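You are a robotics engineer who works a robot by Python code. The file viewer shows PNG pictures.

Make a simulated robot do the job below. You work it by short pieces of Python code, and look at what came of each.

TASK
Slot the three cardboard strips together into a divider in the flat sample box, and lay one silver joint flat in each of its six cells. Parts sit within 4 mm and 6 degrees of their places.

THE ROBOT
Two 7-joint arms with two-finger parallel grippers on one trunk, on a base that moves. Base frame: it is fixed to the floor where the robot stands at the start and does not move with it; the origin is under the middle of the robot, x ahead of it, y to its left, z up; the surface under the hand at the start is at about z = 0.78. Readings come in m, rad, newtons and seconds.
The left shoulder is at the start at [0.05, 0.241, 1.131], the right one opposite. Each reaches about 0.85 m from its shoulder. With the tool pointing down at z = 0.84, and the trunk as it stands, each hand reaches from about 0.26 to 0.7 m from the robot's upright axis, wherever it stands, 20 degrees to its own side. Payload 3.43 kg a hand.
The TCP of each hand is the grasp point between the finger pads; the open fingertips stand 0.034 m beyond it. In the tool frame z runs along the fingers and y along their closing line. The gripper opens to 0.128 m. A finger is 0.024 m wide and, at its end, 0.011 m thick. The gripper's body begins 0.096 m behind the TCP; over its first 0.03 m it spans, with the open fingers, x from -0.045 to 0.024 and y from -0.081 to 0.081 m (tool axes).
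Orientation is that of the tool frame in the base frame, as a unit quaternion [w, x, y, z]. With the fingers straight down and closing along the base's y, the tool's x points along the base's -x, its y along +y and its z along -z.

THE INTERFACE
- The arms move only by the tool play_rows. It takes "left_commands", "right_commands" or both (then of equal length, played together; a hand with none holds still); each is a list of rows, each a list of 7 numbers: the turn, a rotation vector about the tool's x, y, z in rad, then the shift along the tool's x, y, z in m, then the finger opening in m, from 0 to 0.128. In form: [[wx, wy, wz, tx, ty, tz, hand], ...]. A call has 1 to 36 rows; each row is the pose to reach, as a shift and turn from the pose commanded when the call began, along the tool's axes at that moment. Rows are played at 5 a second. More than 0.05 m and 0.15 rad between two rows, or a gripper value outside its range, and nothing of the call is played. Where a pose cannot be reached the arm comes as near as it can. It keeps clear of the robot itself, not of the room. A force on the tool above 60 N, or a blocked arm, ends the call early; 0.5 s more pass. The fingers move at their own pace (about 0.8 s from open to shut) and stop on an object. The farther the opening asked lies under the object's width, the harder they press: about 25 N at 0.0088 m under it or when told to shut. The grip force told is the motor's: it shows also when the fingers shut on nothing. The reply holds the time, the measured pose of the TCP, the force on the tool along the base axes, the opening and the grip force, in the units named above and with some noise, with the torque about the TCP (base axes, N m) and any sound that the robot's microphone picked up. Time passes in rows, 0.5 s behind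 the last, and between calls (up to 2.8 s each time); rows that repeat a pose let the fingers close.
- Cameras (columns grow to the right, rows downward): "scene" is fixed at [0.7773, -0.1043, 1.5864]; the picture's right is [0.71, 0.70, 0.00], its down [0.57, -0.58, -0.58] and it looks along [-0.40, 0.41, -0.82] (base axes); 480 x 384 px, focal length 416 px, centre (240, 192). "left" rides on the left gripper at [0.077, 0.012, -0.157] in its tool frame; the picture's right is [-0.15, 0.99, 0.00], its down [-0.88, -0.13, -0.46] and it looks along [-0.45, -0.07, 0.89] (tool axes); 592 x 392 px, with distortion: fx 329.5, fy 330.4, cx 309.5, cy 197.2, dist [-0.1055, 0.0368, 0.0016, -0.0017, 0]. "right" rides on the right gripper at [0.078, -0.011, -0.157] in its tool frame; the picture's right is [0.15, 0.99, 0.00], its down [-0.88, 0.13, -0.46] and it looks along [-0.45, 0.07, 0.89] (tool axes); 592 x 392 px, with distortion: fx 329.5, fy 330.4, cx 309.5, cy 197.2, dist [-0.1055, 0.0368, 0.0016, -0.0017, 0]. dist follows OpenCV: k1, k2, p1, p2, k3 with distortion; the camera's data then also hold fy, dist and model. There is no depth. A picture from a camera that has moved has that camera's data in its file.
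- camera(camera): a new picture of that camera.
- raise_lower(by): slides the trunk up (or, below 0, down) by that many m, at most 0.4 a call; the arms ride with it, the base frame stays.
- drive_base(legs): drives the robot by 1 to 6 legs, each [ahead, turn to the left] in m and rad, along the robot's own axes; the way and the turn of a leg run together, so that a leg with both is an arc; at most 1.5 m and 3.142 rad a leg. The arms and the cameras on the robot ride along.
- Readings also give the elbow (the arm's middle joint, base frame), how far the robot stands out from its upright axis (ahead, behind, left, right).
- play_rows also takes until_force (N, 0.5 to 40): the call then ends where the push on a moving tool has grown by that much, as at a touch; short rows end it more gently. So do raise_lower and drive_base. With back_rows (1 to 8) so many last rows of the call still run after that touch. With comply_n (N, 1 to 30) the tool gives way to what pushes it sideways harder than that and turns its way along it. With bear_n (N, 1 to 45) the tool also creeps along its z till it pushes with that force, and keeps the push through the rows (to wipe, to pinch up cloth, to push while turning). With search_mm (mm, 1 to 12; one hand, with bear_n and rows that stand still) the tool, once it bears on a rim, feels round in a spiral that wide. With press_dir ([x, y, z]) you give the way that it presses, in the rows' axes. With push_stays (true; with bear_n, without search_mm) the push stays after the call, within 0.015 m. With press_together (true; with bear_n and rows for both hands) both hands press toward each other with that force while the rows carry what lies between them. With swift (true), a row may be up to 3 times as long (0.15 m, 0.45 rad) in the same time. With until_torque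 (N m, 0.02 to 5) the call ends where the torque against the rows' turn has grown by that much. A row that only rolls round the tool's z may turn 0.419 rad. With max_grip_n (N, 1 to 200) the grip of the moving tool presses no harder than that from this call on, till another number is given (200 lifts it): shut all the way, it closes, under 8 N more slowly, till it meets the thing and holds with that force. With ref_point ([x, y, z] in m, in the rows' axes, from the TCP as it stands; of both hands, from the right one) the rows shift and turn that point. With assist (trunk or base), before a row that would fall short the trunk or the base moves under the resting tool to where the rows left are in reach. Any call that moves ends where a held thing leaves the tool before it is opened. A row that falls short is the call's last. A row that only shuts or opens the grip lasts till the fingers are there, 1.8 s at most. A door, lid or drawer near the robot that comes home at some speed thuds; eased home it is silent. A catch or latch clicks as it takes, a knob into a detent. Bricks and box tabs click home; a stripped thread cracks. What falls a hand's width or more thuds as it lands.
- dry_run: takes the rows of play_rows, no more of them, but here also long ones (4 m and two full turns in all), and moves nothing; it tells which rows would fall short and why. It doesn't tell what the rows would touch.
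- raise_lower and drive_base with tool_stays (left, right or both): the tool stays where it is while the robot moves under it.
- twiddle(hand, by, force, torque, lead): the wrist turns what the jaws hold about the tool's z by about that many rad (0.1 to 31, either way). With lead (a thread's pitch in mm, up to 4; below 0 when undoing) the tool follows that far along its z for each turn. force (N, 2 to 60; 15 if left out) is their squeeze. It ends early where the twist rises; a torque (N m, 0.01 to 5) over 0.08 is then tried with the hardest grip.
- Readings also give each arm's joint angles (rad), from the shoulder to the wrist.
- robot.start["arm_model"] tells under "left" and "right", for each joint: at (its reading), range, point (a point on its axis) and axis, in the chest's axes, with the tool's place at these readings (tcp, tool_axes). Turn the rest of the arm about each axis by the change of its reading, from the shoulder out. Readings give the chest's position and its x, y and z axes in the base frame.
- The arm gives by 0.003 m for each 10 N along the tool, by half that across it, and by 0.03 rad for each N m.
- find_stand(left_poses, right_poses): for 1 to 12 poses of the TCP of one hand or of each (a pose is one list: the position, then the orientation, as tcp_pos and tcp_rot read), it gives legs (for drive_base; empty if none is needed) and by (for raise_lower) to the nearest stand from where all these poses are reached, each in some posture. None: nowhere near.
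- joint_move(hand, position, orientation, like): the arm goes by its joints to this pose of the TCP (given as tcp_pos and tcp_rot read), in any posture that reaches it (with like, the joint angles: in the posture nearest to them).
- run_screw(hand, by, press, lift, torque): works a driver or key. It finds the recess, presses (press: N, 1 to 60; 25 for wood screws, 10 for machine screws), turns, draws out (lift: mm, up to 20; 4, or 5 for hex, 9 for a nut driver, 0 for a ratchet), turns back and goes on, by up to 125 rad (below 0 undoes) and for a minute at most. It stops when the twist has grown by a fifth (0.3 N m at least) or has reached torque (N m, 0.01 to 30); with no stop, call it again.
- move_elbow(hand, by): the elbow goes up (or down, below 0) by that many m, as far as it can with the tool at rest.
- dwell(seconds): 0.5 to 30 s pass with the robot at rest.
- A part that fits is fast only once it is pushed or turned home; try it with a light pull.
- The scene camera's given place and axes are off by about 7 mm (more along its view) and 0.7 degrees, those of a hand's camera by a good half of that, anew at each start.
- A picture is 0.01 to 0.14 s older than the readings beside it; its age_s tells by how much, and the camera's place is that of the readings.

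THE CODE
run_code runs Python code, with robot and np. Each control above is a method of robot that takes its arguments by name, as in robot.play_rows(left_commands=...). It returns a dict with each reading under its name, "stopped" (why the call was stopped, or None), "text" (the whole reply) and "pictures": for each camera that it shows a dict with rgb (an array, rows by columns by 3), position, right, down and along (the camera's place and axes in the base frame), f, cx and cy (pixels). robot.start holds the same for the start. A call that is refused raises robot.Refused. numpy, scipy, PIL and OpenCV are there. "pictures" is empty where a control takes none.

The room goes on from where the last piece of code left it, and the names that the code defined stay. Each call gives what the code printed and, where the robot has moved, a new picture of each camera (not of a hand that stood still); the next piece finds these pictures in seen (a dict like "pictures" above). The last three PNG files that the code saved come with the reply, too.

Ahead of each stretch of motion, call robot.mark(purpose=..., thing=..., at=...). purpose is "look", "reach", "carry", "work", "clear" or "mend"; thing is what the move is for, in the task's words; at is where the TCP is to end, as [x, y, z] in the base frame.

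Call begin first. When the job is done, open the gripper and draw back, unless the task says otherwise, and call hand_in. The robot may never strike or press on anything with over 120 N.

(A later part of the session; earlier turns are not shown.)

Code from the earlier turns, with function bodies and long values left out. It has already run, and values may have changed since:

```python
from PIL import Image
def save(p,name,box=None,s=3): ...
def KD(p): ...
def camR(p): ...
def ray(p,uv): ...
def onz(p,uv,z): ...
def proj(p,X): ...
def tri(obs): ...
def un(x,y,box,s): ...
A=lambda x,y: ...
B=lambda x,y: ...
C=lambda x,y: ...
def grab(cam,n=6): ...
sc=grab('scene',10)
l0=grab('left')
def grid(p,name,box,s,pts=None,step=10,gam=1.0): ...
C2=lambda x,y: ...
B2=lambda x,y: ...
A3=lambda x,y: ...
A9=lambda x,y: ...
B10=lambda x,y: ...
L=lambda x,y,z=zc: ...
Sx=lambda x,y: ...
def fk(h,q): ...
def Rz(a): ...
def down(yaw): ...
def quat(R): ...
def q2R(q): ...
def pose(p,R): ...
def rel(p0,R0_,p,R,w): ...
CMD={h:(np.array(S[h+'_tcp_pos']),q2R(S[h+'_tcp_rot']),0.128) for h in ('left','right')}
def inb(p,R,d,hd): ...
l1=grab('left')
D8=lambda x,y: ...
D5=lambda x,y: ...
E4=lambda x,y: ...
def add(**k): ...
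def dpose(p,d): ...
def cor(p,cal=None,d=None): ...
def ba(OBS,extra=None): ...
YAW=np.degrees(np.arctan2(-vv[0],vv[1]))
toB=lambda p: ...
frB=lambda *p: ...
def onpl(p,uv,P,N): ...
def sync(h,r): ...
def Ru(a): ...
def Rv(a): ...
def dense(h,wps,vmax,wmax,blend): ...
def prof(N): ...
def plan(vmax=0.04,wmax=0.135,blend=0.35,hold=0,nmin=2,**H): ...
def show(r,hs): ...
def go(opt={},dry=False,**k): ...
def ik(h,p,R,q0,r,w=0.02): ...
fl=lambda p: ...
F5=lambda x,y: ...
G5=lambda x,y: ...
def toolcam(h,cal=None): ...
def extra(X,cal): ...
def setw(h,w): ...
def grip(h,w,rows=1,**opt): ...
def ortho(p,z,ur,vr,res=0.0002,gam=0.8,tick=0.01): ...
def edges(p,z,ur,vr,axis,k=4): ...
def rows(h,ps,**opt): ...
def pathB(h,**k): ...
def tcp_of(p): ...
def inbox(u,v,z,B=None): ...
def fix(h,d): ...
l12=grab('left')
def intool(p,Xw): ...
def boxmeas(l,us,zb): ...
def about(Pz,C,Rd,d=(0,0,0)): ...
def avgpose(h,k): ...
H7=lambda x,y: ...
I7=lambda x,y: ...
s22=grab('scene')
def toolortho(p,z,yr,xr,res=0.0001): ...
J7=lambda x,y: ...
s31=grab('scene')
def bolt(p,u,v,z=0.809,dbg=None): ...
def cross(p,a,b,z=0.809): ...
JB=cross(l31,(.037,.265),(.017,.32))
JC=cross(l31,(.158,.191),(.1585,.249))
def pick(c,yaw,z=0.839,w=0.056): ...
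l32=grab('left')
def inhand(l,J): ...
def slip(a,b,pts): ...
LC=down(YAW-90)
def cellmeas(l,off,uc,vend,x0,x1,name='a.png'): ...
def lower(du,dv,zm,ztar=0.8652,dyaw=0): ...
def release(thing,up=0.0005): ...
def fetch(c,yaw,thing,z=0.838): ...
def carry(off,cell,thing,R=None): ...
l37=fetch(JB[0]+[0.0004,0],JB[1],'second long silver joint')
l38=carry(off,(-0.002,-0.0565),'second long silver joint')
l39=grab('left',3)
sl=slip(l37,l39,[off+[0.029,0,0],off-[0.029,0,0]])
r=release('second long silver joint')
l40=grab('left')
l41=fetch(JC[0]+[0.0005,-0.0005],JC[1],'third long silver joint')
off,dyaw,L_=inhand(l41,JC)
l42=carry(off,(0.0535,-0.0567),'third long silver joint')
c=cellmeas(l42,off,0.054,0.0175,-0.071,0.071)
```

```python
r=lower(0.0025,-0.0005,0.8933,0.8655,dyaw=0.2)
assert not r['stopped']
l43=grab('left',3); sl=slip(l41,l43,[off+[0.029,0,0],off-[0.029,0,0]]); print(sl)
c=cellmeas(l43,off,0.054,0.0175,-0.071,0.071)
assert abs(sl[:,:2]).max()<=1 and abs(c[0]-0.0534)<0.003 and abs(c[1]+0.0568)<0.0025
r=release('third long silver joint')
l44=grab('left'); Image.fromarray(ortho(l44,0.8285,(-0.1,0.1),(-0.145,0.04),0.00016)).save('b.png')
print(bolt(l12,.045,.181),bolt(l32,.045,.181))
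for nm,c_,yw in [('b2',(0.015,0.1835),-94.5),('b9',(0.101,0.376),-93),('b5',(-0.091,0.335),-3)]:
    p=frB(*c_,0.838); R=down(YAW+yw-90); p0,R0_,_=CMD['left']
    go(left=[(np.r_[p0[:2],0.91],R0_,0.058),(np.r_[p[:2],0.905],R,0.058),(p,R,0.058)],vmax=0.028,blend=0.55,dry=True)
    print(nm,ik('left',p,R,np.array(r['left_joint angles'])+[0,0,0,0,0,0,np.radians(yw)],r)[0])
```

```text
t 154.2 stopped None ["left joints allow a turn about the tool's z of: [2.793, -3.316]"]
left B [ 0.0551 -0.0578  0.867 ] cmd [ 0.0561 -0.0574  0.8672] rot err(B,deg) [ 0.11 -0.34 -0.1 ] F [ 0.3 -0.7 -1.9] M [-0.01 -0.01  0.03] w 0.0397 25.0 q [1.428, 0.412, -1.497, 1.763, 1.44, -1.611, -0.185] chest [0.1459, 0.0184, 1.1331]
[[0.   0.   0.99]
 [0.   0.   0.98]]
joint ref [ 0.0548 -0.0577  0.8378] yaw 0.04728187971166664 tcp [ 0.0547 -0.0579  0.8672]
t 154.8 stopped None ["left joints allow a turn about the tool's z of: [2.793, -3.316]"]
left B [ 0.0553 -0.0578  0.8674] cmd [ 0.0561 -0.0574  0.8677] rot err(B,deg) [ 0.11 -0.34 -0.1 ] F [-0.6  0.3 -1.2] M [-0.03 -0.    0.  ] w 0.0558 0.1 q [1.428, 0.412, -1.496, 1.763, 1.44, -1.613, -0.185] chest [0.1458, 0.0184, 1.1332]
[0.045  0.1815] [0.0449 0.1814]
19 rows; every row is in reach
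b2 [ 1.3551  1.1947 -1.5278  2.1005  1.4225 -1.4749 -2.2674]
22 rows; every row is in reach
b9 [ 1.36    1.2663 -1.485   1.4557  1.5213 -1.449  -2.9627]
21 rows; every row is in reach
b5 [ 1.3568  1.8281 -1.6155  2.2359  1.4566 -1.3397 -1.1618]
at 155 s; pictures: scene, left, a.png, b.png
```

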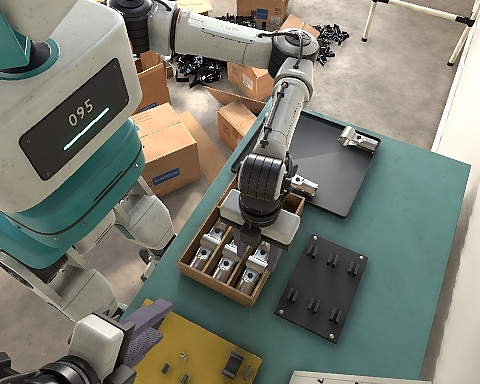

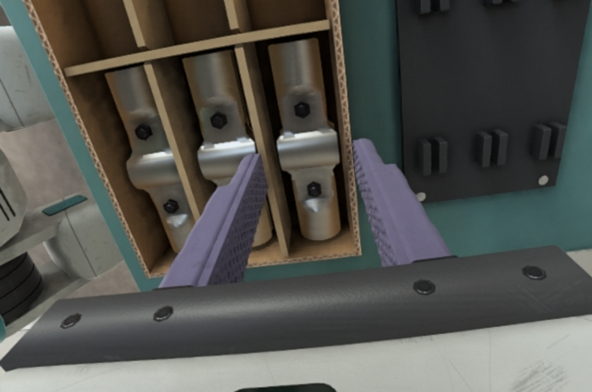

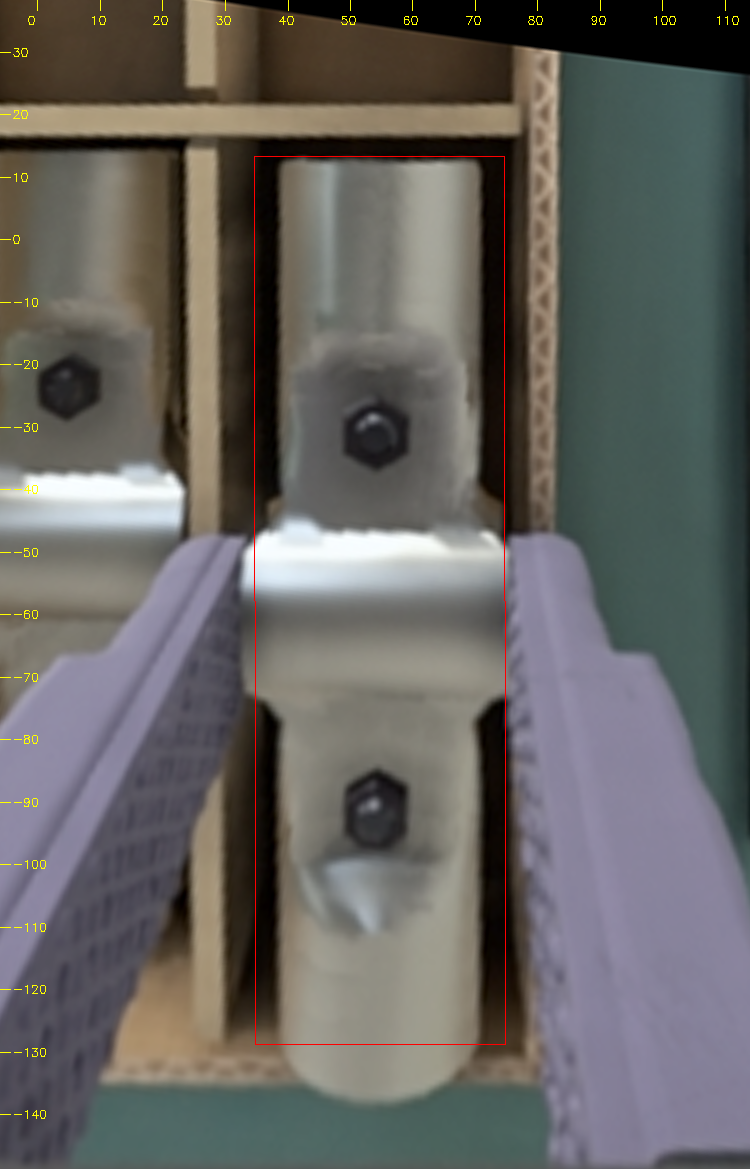

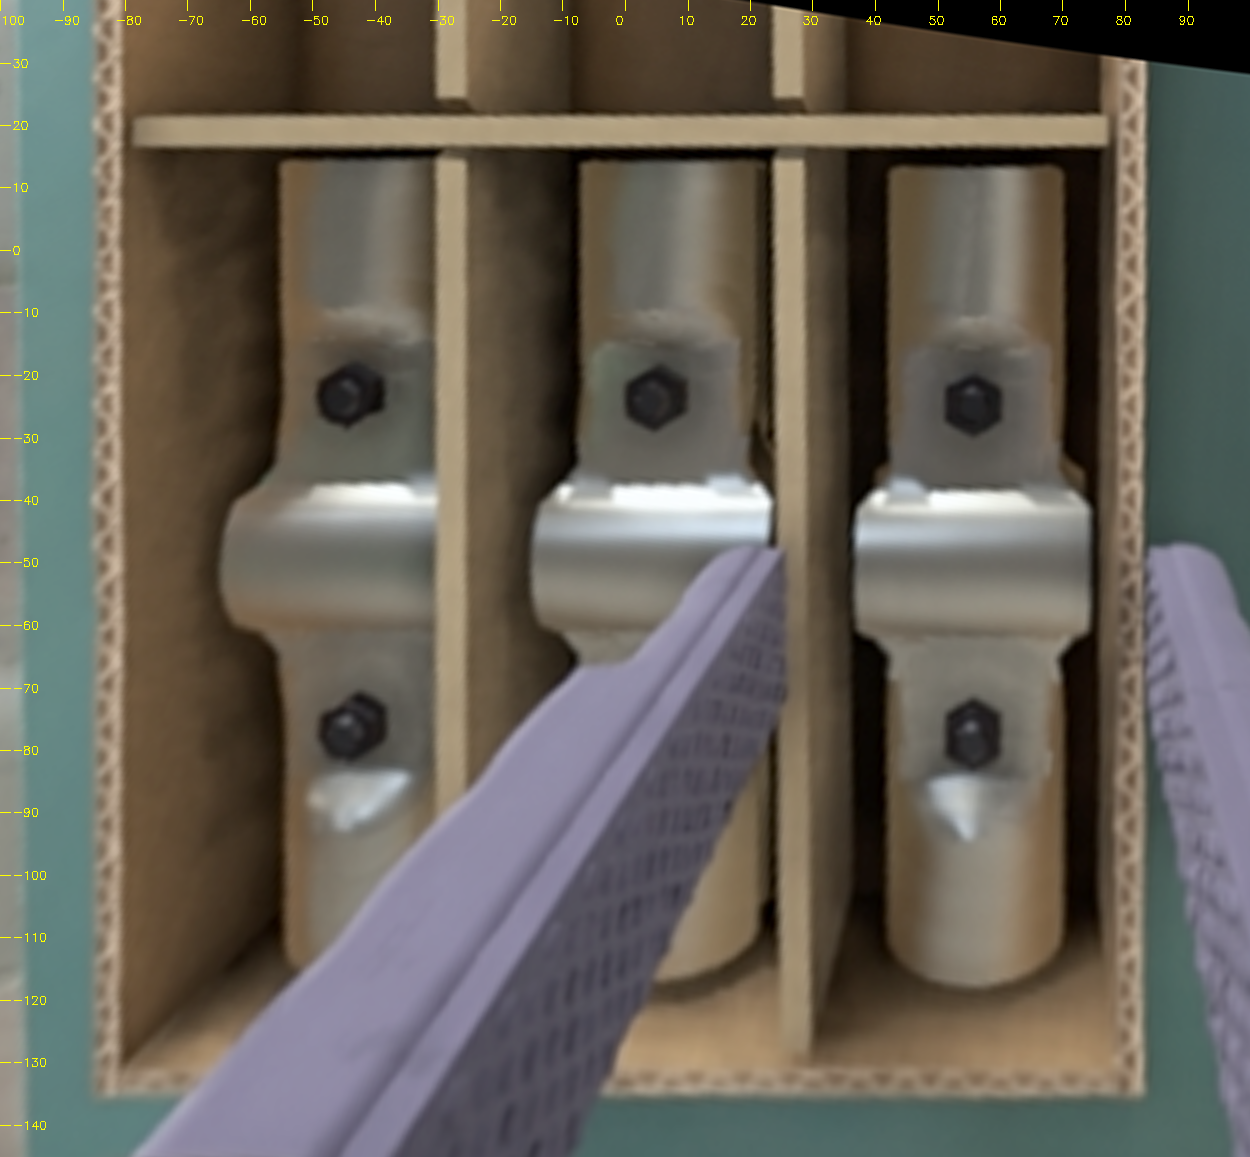

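```python
CMD['left']=(CMD['left'][0],Rv(-0.3)@CMD['left'][1],0.056)
l45=fetch((0.016,0.1837),-94.5,'first short silver joint',z=0.837)
off=intool(l45,frB(*bolt(l45,.045,.1815),0.809)); print(off); assert abs(off[0]-0.029)<0.005 and abs(off[1])<0.0015
Image.fromarray(ortho(l45,0.799,(-0.02,0.12),(0.13,0.23),0.00012)).save('b.png')
l46=carry(off,(-0.0007,0.0705),'first short silver joint')
print(slip(l45,l46,[off]))
c=cellmeas(l46,off,0,0,-0.0455,0.048)
print(edges(l46,0.828,(-.04,-.022),(.085,.115),'u'),edges(l46,0.828,(.019,.035),(.085,.115),'u'),edges(l46,0.8295,(-.01,.01),(.11,.13),'v'),edges(l46,0.828,(.06,.075),(.012,.028),'v'))
```

```text
t 159.0 stopped None ["left joints allow a turn about the tool's z of: [0.698, -5.236]"]
left B [0.0161 0.1855 0.8366] cmd [0.016  0.1837 0.837 ] rot err(B,deg) [0.15 0.2  0.06] F [ 0.3 -0.1 -0.6] M [ 0.01 -0.04  0.  ] w 0.0584 0.0 q [1.307, 1.196, -1.482, 2.096, 1.41, -1.489, -2.272] chest [0.1458, 0.0187, 1.1353]
t 160.0 stopped None ['left_mean force: [-0.14, -0.1, 0.25]', 'right_mean force: [0.19, -0.21, 0.03]', "left joints allow a turn about the tool's z of: [0.698, -5.236]"]
left B [0.0153 0.184  0.8373] cmd [0.016  0.1837 0.837 ] rot err(B,deg) [0.15 0.2  0.06] F [-0.1 -0.2  0.5] M [0.05 0.02 0.01] w 0.0394 24.6 q [1.307, 1.196, -1.478, 2.098, 1.412, -1.491, -2.272] chest [0.1459, 0.0187, 1.1352]
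[0.0308 0.0003 0.0276]
t 164.4 stopped None ["left joints allow a turn about the tool's z of: [2.793, -3.142]"]
left B [-0.0033  0.0394  0.8968] cmd [-0.001   0.0397  0.895 ] rot err(B,deg) [-0.02 -0.16 -0.22] F [-1.3  0.6 -0.7] M [-0.01  0.    0.02] w 0.0394 24.5 q [1.471, 0.775, -1.464, 2.147, 1.529, -1.642, -0.168] chest [0.1469, 0.0182, 1.1327]
[[-1.   0.   0.7]]
joint ref [-0.0029  0.0718  0.8666] yaw -0.3689482763822773 tcp [-0.0035  0.041   0.8942]
[(-31.6, -0.8), (-30.1, 12.0), (-25.4, -7.4), (-23.7, 5.6)] [(20.7, 5.6), (23.1, 9.6), (27.8, -13.6), (29.3, 1.2)] [(127.8, 15.5), (126.5, -3.9), (123.4, -15.4), (119.4, 16.9)] [(26.9, 1.6), (23.5, -1.3), (20.6, 0.7), (18.9, -13.2)]
at 164 s; pictures: scene, left, b.png, a.png
```

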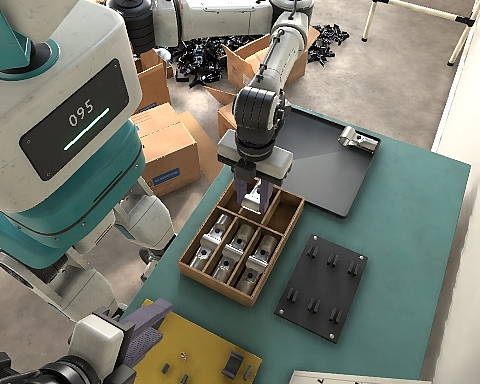

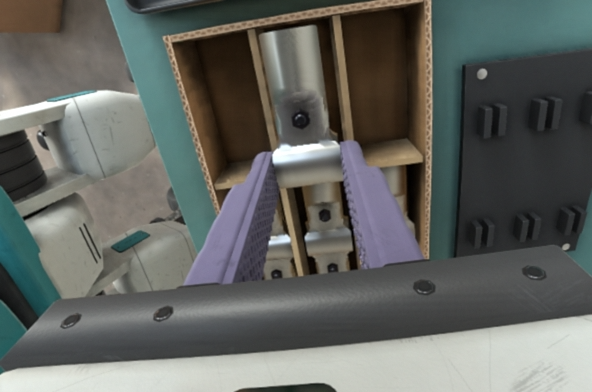

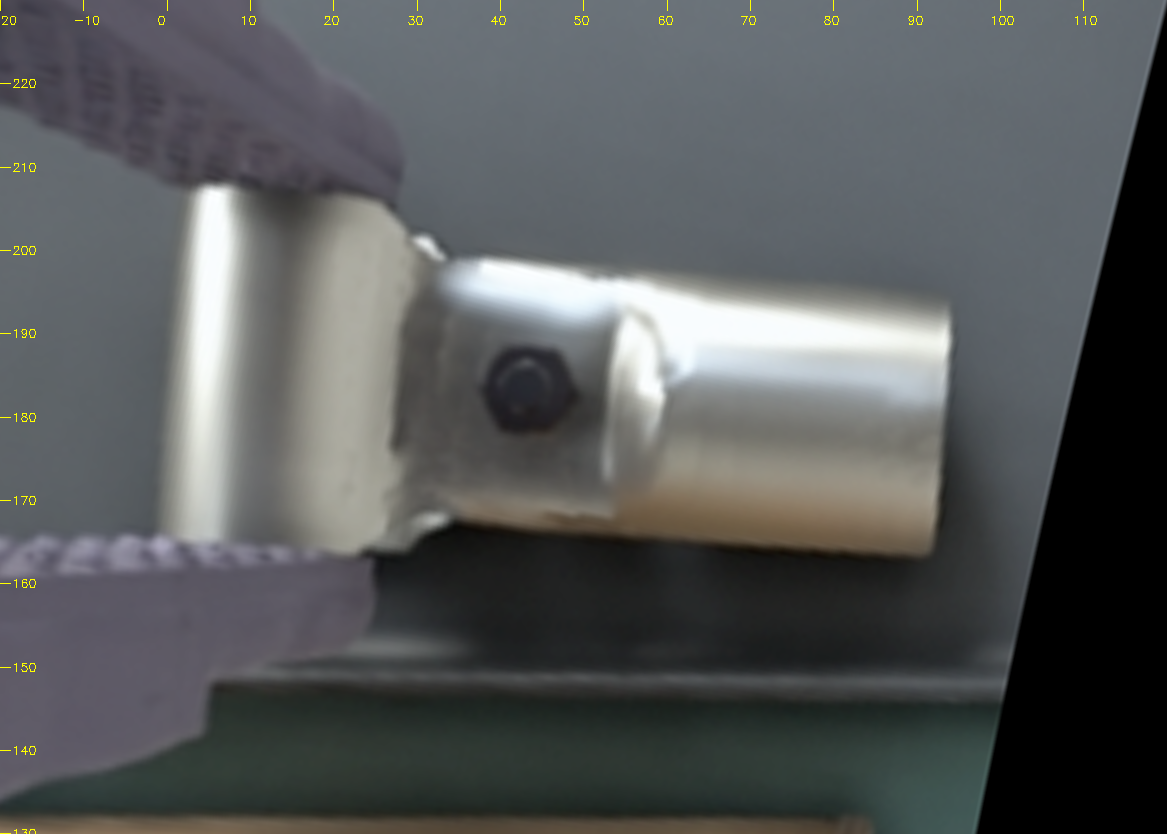

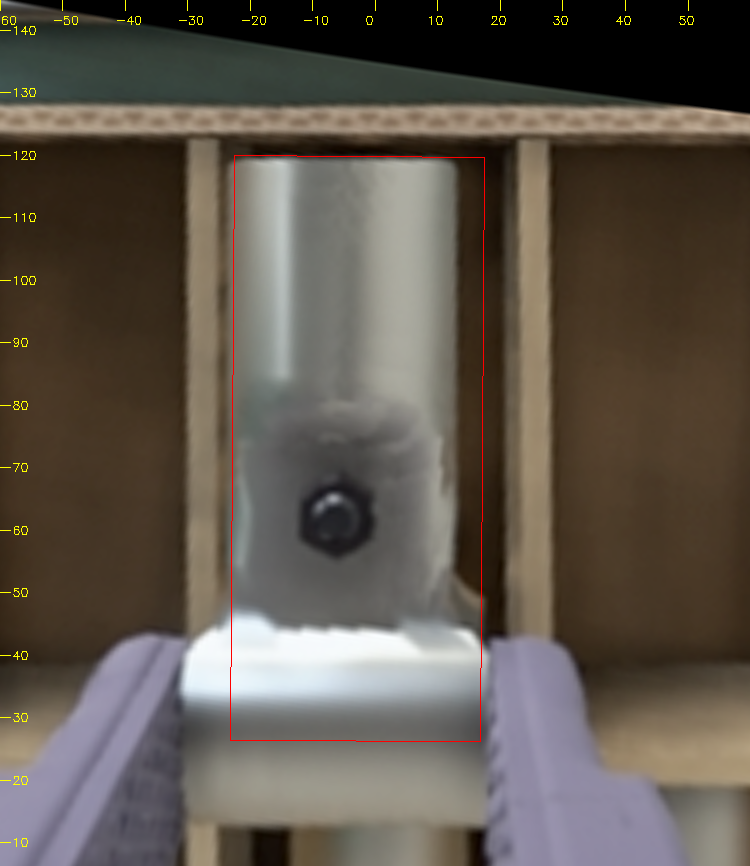

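```python
def finish(du,dv,zm,zt,dyaw,lref,uc,thing):
    r=lower(du,dv,zm,zt,dyaw)
    assert not r['stopped']
    l=grab('left',3); sl=slip(lref,l,[off]); print(sl)
    c=cellmeas(l,off,uc,0,-0.0455,0.048)
    assert abs(sl[:,:2]).max()<=1 and abs(c[0]-uc)<0.003 and abs(c[1]-0.0712)<0.0027
    r=release(thing)
    l=grab('left'); Image.fromarray(ortho(l,0.8285,(-0.1,0.1),(-0.045,0.14),0.00016)).save('b.png'); return l
l47=finish(0.0012,0.0003,0.8955,0.8645,0.3,l46,-0.001,'first short silver joint')
s47=grab('scene')
print(bolt(sc,.121,.382,0.81),bolt(s31,.131,.374,0.81),bolt(l1,.121,.382),'|',bolt(sc,-.099,.372,0.81),bolt(s22,-.089,.365,0.81),bolt(l0,-.099,.372))
```

```text
t 166.6 stopped None ["left joints allow a turn about the tool's z of: [2.793, -3.142]"]
left B [0.0003 0.0389 0.8645] cmd [0.0002 0.04   0.864 ] rot err(B,deg) [ 0.07 -0.09 -0.2 ] F [ 0.  -0.3 -1.8] M [-0.07 -0.01  0.03] w 0.0394 25.0 q [1.422, 0.771, -1.524, 2.129, 1.449, -1.58, -0.171] chest [0.1461, 0.0177, 1.1337]
[[0. 0. 1.]]
joint ref [-0.0006  0.071   0.8353] yaw 0.15158825317284302 tcp [-0.0009  0.0403  0.863 ]
t 167.4 stopped None ["left joints allow a turn about the tool's z of: [2.793, -3.142]"]
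left B [-0.0004  0.0396  0.8654] cmd [0.0002 0.04   0.8645] rot err(B,deg) [-0.02 -0.16 -0.2 ] F [ 0.1 -0.9 -0.4] M [ 0.01 -0.02 -0.01] w 0.0564 0.1 q [1.424, 0.773, -1.522, 2.129, 1.452, -1.581, -0.173] chest [0.1461, 0.0177, 1.1337]
Traceback (most recent call last):
  File "code58", line 11, in <module>
    print(bolt(sc,.121,.382,0.81),bolt(s31,.131,.374,0.81),bolt(l1,.121,.382),'|',bolt(sc,-.099,.372,0.81),bolt(s22,-.089,.365,0.81),bolt(l0,-.099,.372))
                                                                                  ~~~~^^^^^^^^^^^^^^^^^^^^
  File "code49", line 7, in bolt
    area=M['m00']*0.04; assert 60<area<150,area
                               ^^^^^^^^^^^
AssertionError: 218.76
at 167 s; pictures: scene, left, a.png, b.png
```

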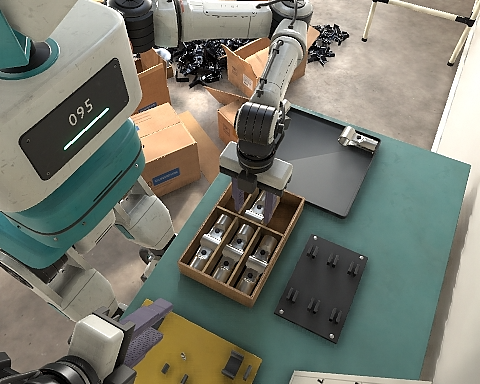

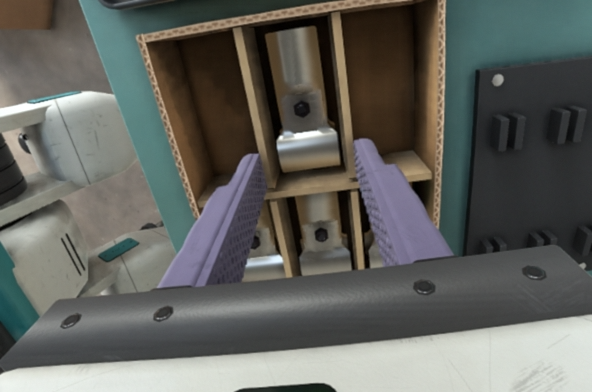

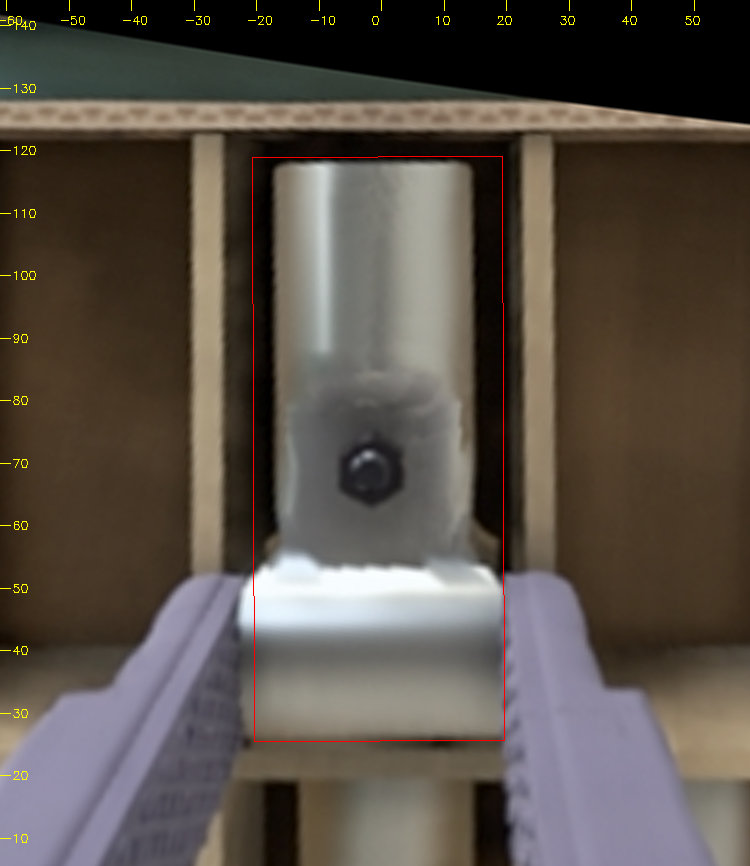

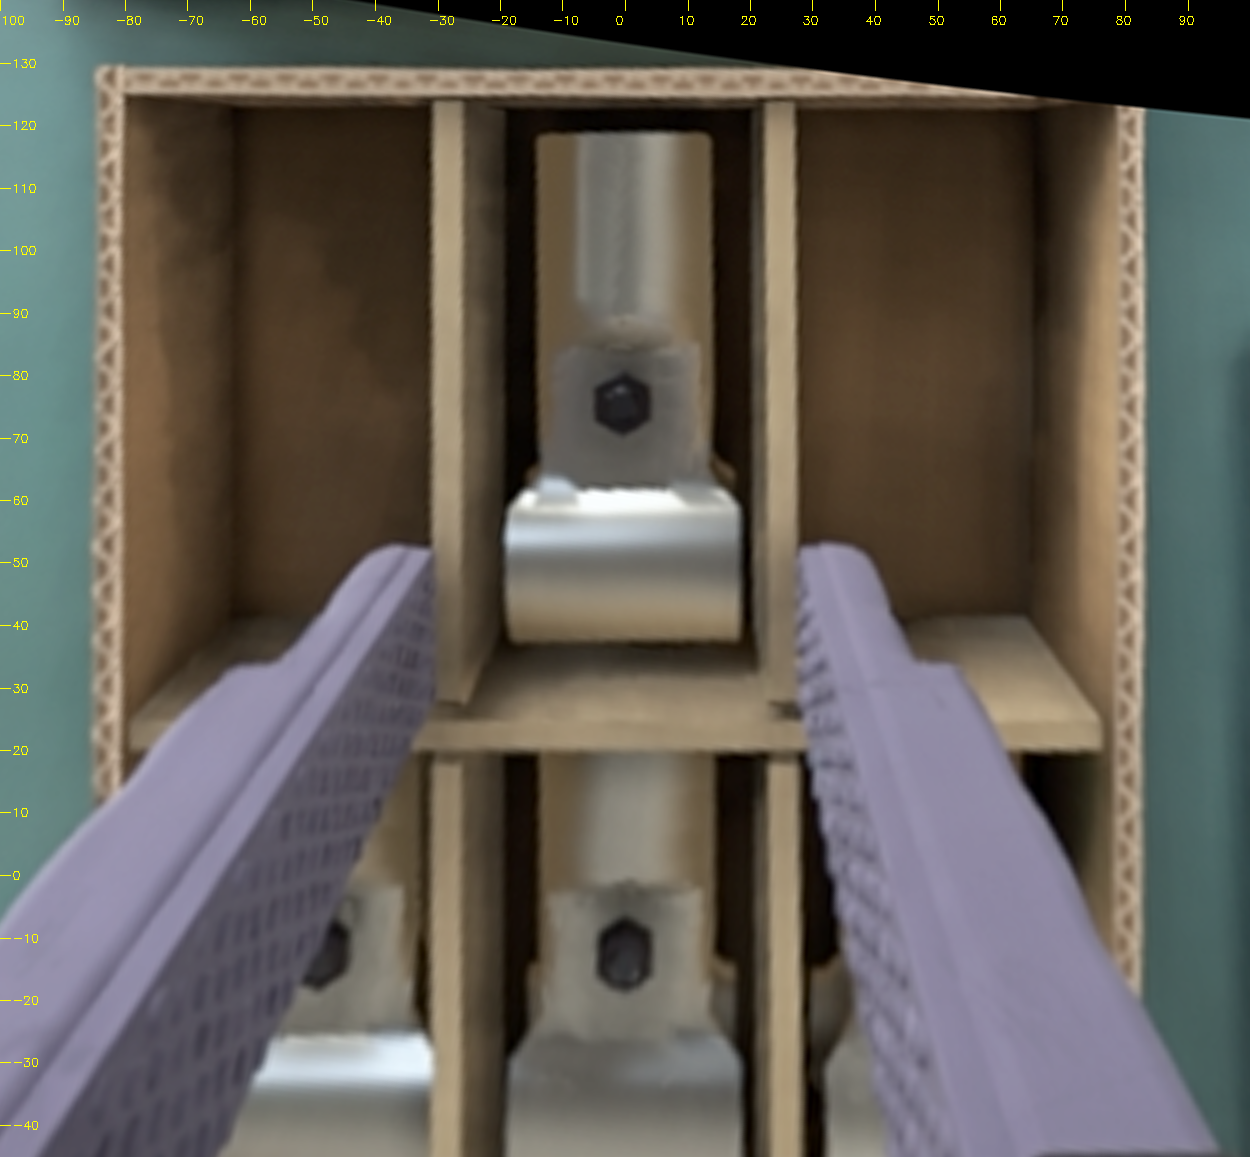

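```python
l48=fetch((0.1018,0.3758),-92.7,'second short silver joint',z=0.837)
off=intool(l48,frB(*bolt(l48,.1305,.375),0.809)); print(off); assert abs(off[0]-0.029)<0.005 and abs(off[1])<0.0015
l49=carry(off,(0.0538,0.0712),'second short silver joint')
print(slip(l48,l49,[off]))
c=cellmeas(l49,off,0.053,0,-0.0455,0.048)
print(edges(l49,0.828,(.019,.032),(.085,.115),'u'),edges(l49,0.8295,(.074,.09),(.085,.115),'u'),edges(l49,0.8295,(.04,.06),(.11,.13),'v'))
```

```text
t 171.7 stopped None ["left joints allow a turn about the tool's z of: [0.0, -5.934]"]
left B [0.1022 0.3753 0.8373] cmd [0.1018 0.3758 0.837 ] rot err(B,deg) [-0.09  0.13 -0.02] F [-0.   0.3  0.3] M [-0.02  0.01  0.  ] w 0.0564 0.1 q [1.363, 1.265, -1.494, 1.45, 1.525, -1.443, -2.962] chest [0.1461, 0.0176, 1.134]
t 172.7 stopped None ['left_mean force: [0.11, 0.2, 0.06]', 'right_mean force: [-0.26, -0.05, 0.3]', "left joints allow a turn about the tool's z of: [0.0, -5.934]"]
left B [0.1021 0.3754 0.8373] cmd [0.1018 0.3758 0.837 ] rot err(B,deg) [-0.11  0.02 -0.02] F [-0.3  0.1  0.9] M [-0.04  0.04  0.04] w 0.0396 25.0 q [1.361, 1.265, -1.492, 1.45, 1.525, -1.443, -2.962] chest [0.1461, 0.0177, 1.134]
[0.0292 0.0002 0.028 ]
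t 177.3 stopped None ["left joints allow a turn about the tool's z of: [2.618, -3.316]"]
left B [0.0539 0.0425 0.8961] cmd [0.0536 0.042  0.895 ] rot err(B,deg) [ 0.09  0.07 -0.22] F [ 0.2  0.  -2.1] M [-0.06  0.01 -0.03] w 0.0396 25.0 q [1.499, 0.723, -1.491, 1.93, 1.531, -1.621, -0.328] chest [0.146, 0.0177, 1.1336]
[[-1.    0.    0.76]]
joint ref [0.0537 0.0717 0.867 ] yaw -0.31460236892566334 tcp [0.0532 0.0426 0.895 ]
[(20.5, -4.9), (22.2, -3.5), (23.9, 13.8), (28.8, -9.1)] [(77.0, 5.6), (79.7, 7.4), (82.6, 5.8), (83.9, -14.9)] [(128.0, 15.1), (123.9, -14.0), (122.3, -4.3), (119.1, 15.8)]
at 177 s; pictures: scene, left, a.png
```

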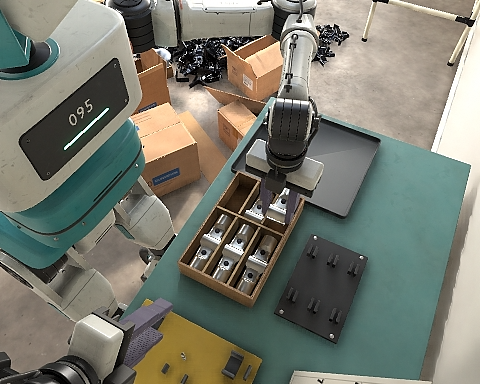

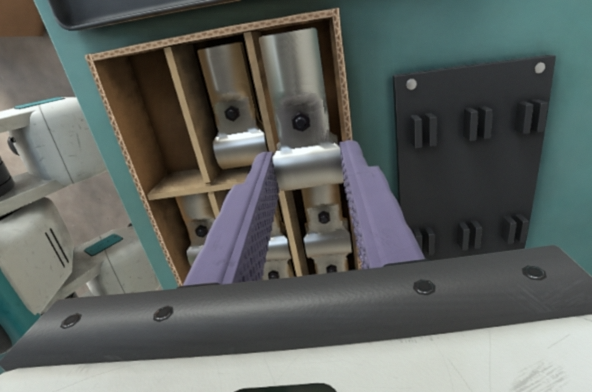

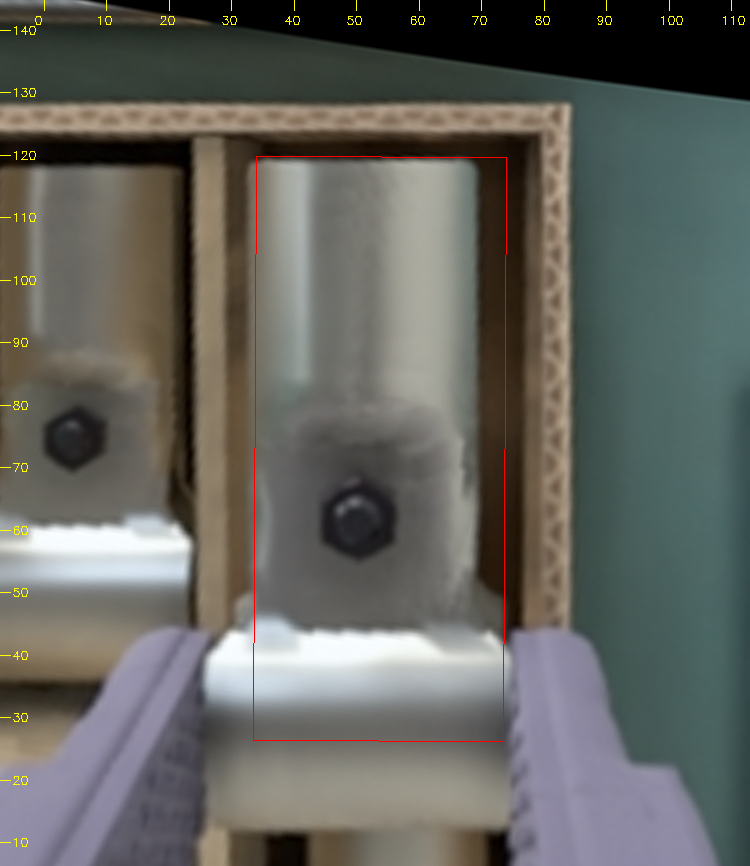

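```python
l50=finish(0.0003,0.0009,0.8955,0.8655,0.2,l49,0.054,'second short silver joint')
print(bolt(l50,.054,.072,0.8115))
l51=fetch((-0.0921,0.3375),-3.0,'third short silver joint',z=0.837)
off=intool(l51,frB(*bolt(l51,-.0905,.366),0.809)); print(off); assert abs(off[0]-0.029)<0.005 and abs(off[1])<0.0015
l52=carry(off,(-0.0548,0.072),'third short silver joint')
print(slip(l51,l52,[off]))
c=cellmeas(l52,off,-0.055,0,-0.0455,0.048,'c.png')
print(edges(l52,0.8295,(-.09,-.077),(.085,.115),'u'),edges(l52,0.828,(-.035,-.02),(.085,.115),'u'),edges(l52,0.8295,(-.065,-.045),(.11,.13),'v'))
```

```text
t 179.2 stopped None ["left joints allow a turn about the tool's z of: [2.618, -3.316]"]
left B [0.0542 0.0419 0.8643] cmd [0.0539 0.0429 0.865 ] rot err(B,deg) [-0.02 -0.16  0.16] F [ 0.   0.8 -1.8] M [-0.03 -0.01 -0.04] w 0.0396 24.6 q [1.442, 0.724, -1.52, 1.925, 1.468, -1.573, -0.328] chest [0.1461, 0.0177, 1.1336]
[[0. 0. 1.]]
joint ref [0.0537 0.0712 0.8382] yaw 0.19562387933697098 tcp [0.0536 0.0421 0.8662]
t 180.0 stopped None ["left joints allow a turn about the tool's z of: [2.618, -3.316]"]
left B [0.0533 0.043  0.8676] cmd [0.0539 0.0429 0.8655] rot err(B,deg) [-0.02 -0.16  0.16] F [-0.2  1.   0.3] M [-0.03  0.02 -0.01] w 0.0567 0.1 q [1.442, 0.726, -1.518, 1.925, 1.47, -1.574, -0.328] chest [0.1461, 0.0177, 1.1336]
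[0.0508 0.0723]
t 184.0 stopped None ["left joints allow a turn about the tool's z of: [1.745, -4.189]"]
left B [-0.0919  0.338   0.8366] cmd [-0.0921  0.3375  0.837 ] rot err(B,deg) [-0.07  0.09 -0.08] F [-0.4  0.1  1. ] M [-0.01 -0.02 -0.02] w 0.0567 0.0 q [1.333, 1.834, -1.599, 2.229, 1.463, -1.332, -1.176] chest [0.1466, 0.0179, 1.1316]
t 184.9 stopped None ['left_mean force: [-0.18, -0.01, 0.14]', 'right_mean force: [0.05, -0.06, -0.09]', "left joints allow a turn about the tool's z of: [1.745, -4.189]"]
left B [-0.093   0.3387  0.8368] cmd [-0.0921  0.3375  0.837 ] rot err(B,deg) [-0.07  0.09 -0.08] F [-0.8 -0.6 -0.8] M [ 0.01 -0.01 -0.03] w 0.0394 24.6 q [1.333, 1.838, -1.599, 2.231, 1.461, -1.33, -1.178] chest [0.1465, 0.0178, 1.1316]
[0.0279 0.0001 0.0275]
t 189.0 stopped None ["left joints allow a turn about the tool's z of: [2.967, -2.967]"]
left B [-0.0556  0.0446  0.8957] cmd [-0.0549  0.0441  0.895 ] rot err(B,deg) [-0.16  0.02 -0.31] F [ 0.1  0.6 -1.3] M [-0.04  0.02 -0.02] w 0.0394 24.6 q [1.475, 0.827, -1.478, 2.339, 1.541, -1.63, -0.026] chest [0.1469, 0.0183, 1.1343]
[[0.   0.   0.99]]
joint ref [-0.0565  0.0715  0.8679] yaw -0.3345739308330046 tcp [-0.0568  0.0437  0.8955]
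[(-84.6, 2.4), (-81.9, 5.2), (-80.5, -13.1), (-77.3, 2.7)] [(-33.6, 6.5), (-31.6, 9.1), (-26.8, -15.2), (-20.6, 5.8)] [(126.1, 14.8), (124.9, -4.3), (121.6, -15.6), (119.3, 17.0)]
at 189 s; pictures: scene, left, a.png, b.png, c.png
```

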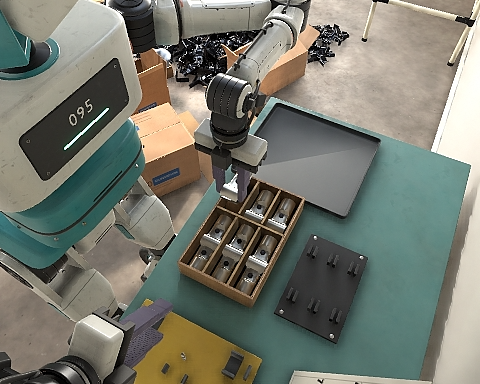

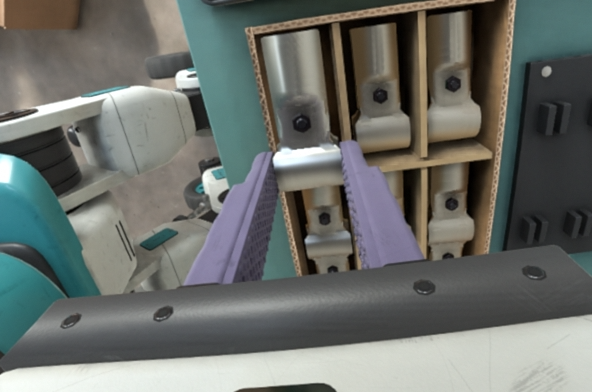

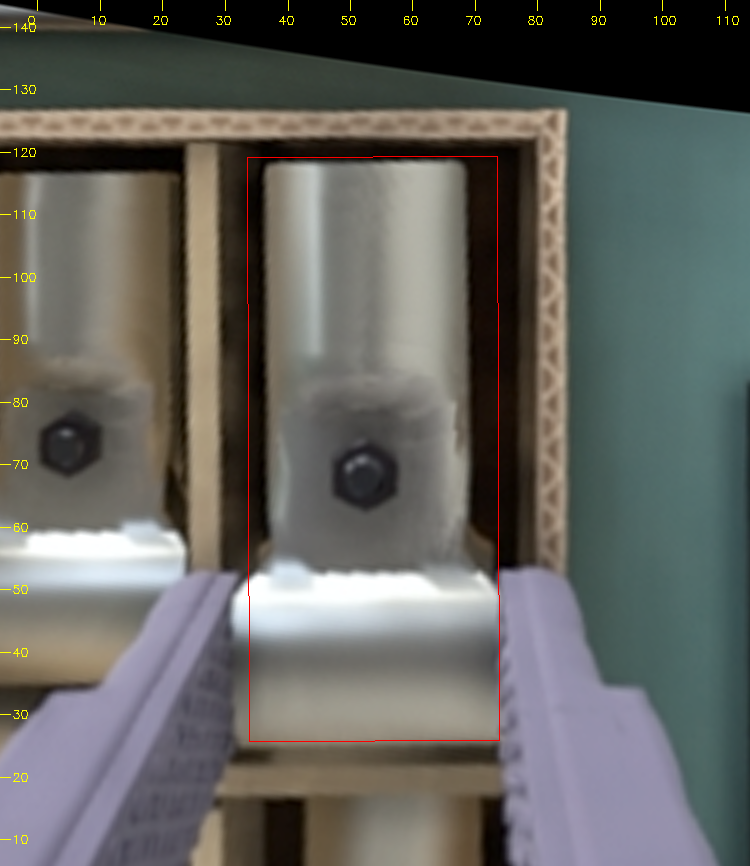

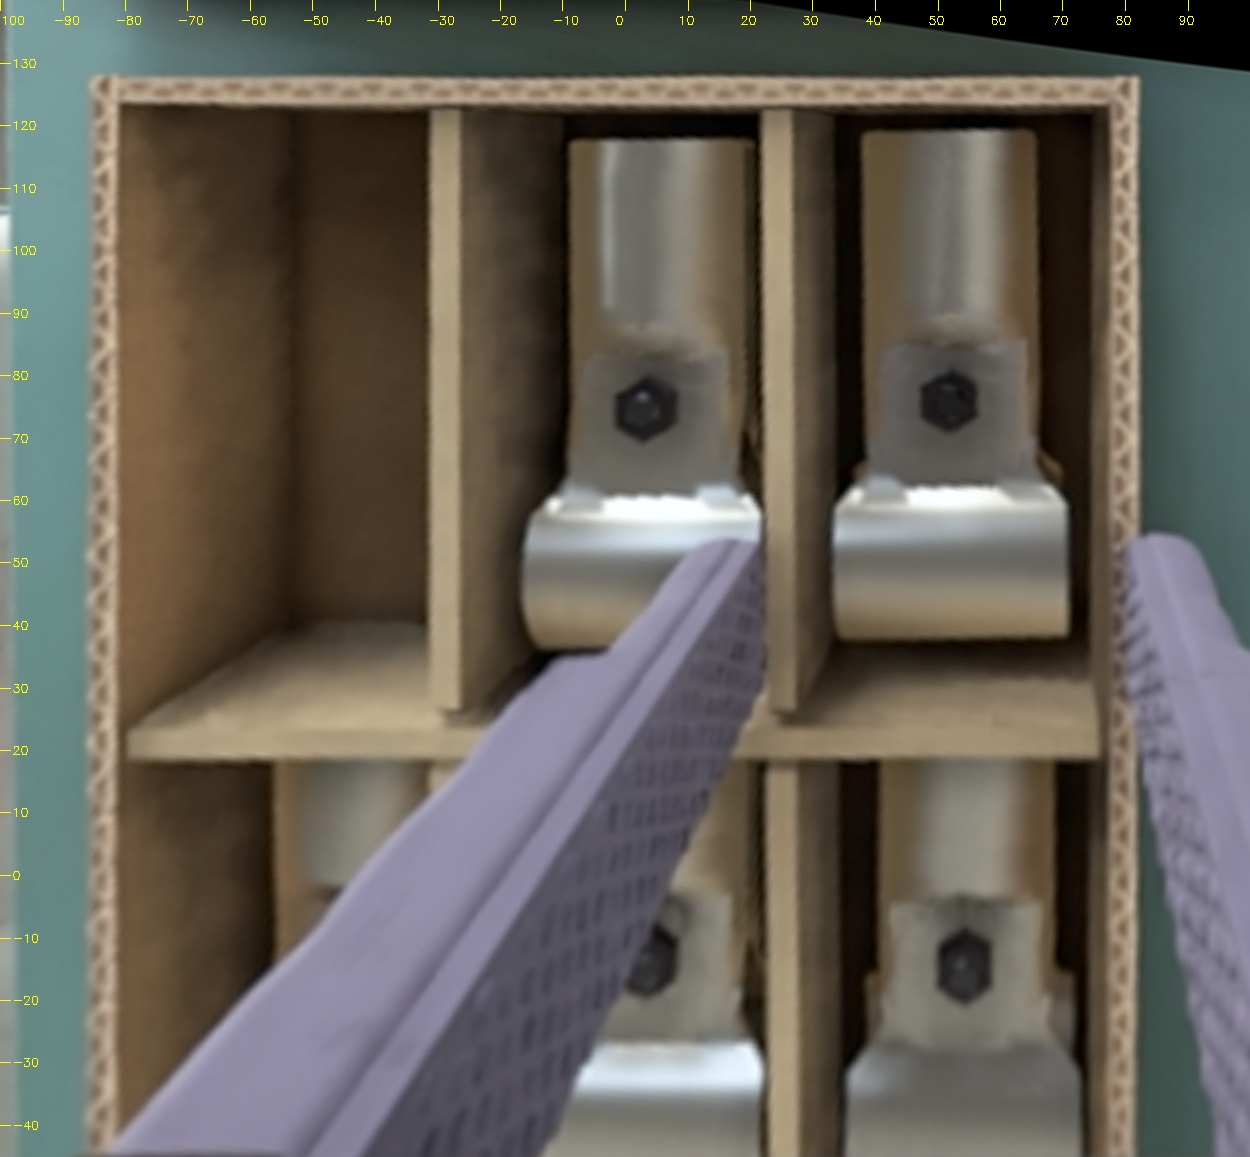

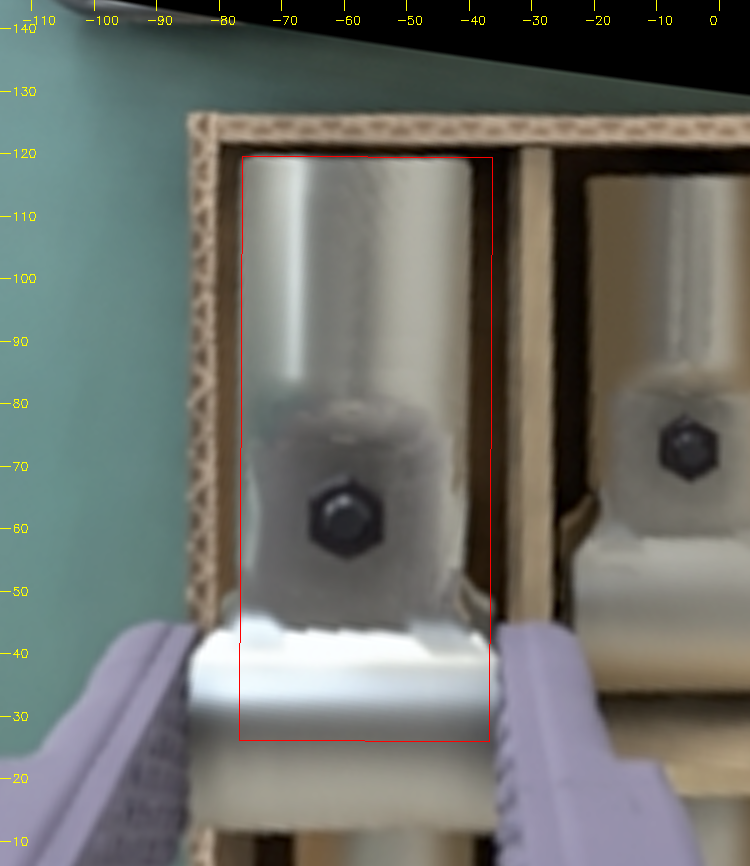

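```python
l53=finish(0.0004,-0.0011,0.8956,0.8657,0.3,l52,-0.0552,'third short silver joint')
p,R,_=CMD['left']; pe=frB(-0.012,0.075,1.03)
robot.mark(purpose='clear',thing='flat sample box',at=fl(pe))
r=go(left=[(p+[0,0,0.05],R,0.07),(pe,R,0.125)],vmax=0.03,blend=0.6)
l54=grab('left'); r54=grab('right'); s54=grab('scene')
Image.fromarray(ortho(l54,0.8285,(-0.1,0.1),(-0.15,0.145),0.00022)).save('a.png')
grid(r54,'b.png',(260,10,460,190),7,gam=0.8); grid(s54,'c.png',(160,85,400,365),5,gam=0.8)
```

```text
t 191.0 stopped None ["left joints allow a turn about the tool's z of: [2.967, -2.967]"]
left B [-0.0543  0.0434  0.8671] cmd [-0.0545  0.043   0.8651] rot err(B,deg) [-0.23  0.11 -0.04] F [-0.6  1.1 -1.6] M [-0.03  0.01 -0.01] w 0.0394 24.9 q [1.408, 0.82, -1.529, 2.327, 1.44, -1.587, -0.023] chest [0.1468, 0.0183, 1.1342]
[[0. 0. 1.]]
joint ref [-0.0553  0.0703  0.8379] yaw 0.10782403948288932 tcp [-0.0554  0.0425  0.8655]
t 191.6 stopped None ["left joints allow a turn about the tool's z of: [2.967, -2.967]"]
left B [-0.0546  0.0418  0.8644] cmd [-0.0545  0.043   0.8656] rot err(B,deg) [-0.23  0.11 -0.04] F [ 0.3  0.  -0.1] M [0.01 0.03 0.04] w 0.0564 0.1 q [1.41, 0.82, -1.527, 2.323, 1.442, -1.587, -0.028] chest [0.1468, 0.0183, 1.1343]
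t 193.5 stopped None ["left joints allow a turn about the tool's z of: [2.793, -3.316]"]
left B [-0.0119  0.0755  1.0311] cmd [-0.012  0.075  1.03 ] rot err(B,deg) [ 0.07  0.48 -0.36] F [ 0.6 -0.1  0. ] M [-0.05 -0.    0.02] w 0.1245 0.1 q [1.789, 0.857, -1.347, 2.103, 1.906, -1.829, -0.223] chest [0.1467, 0.0183, 1.1341]
at 194 s; pictures: scene, left, a.png, b.png, c.png
```

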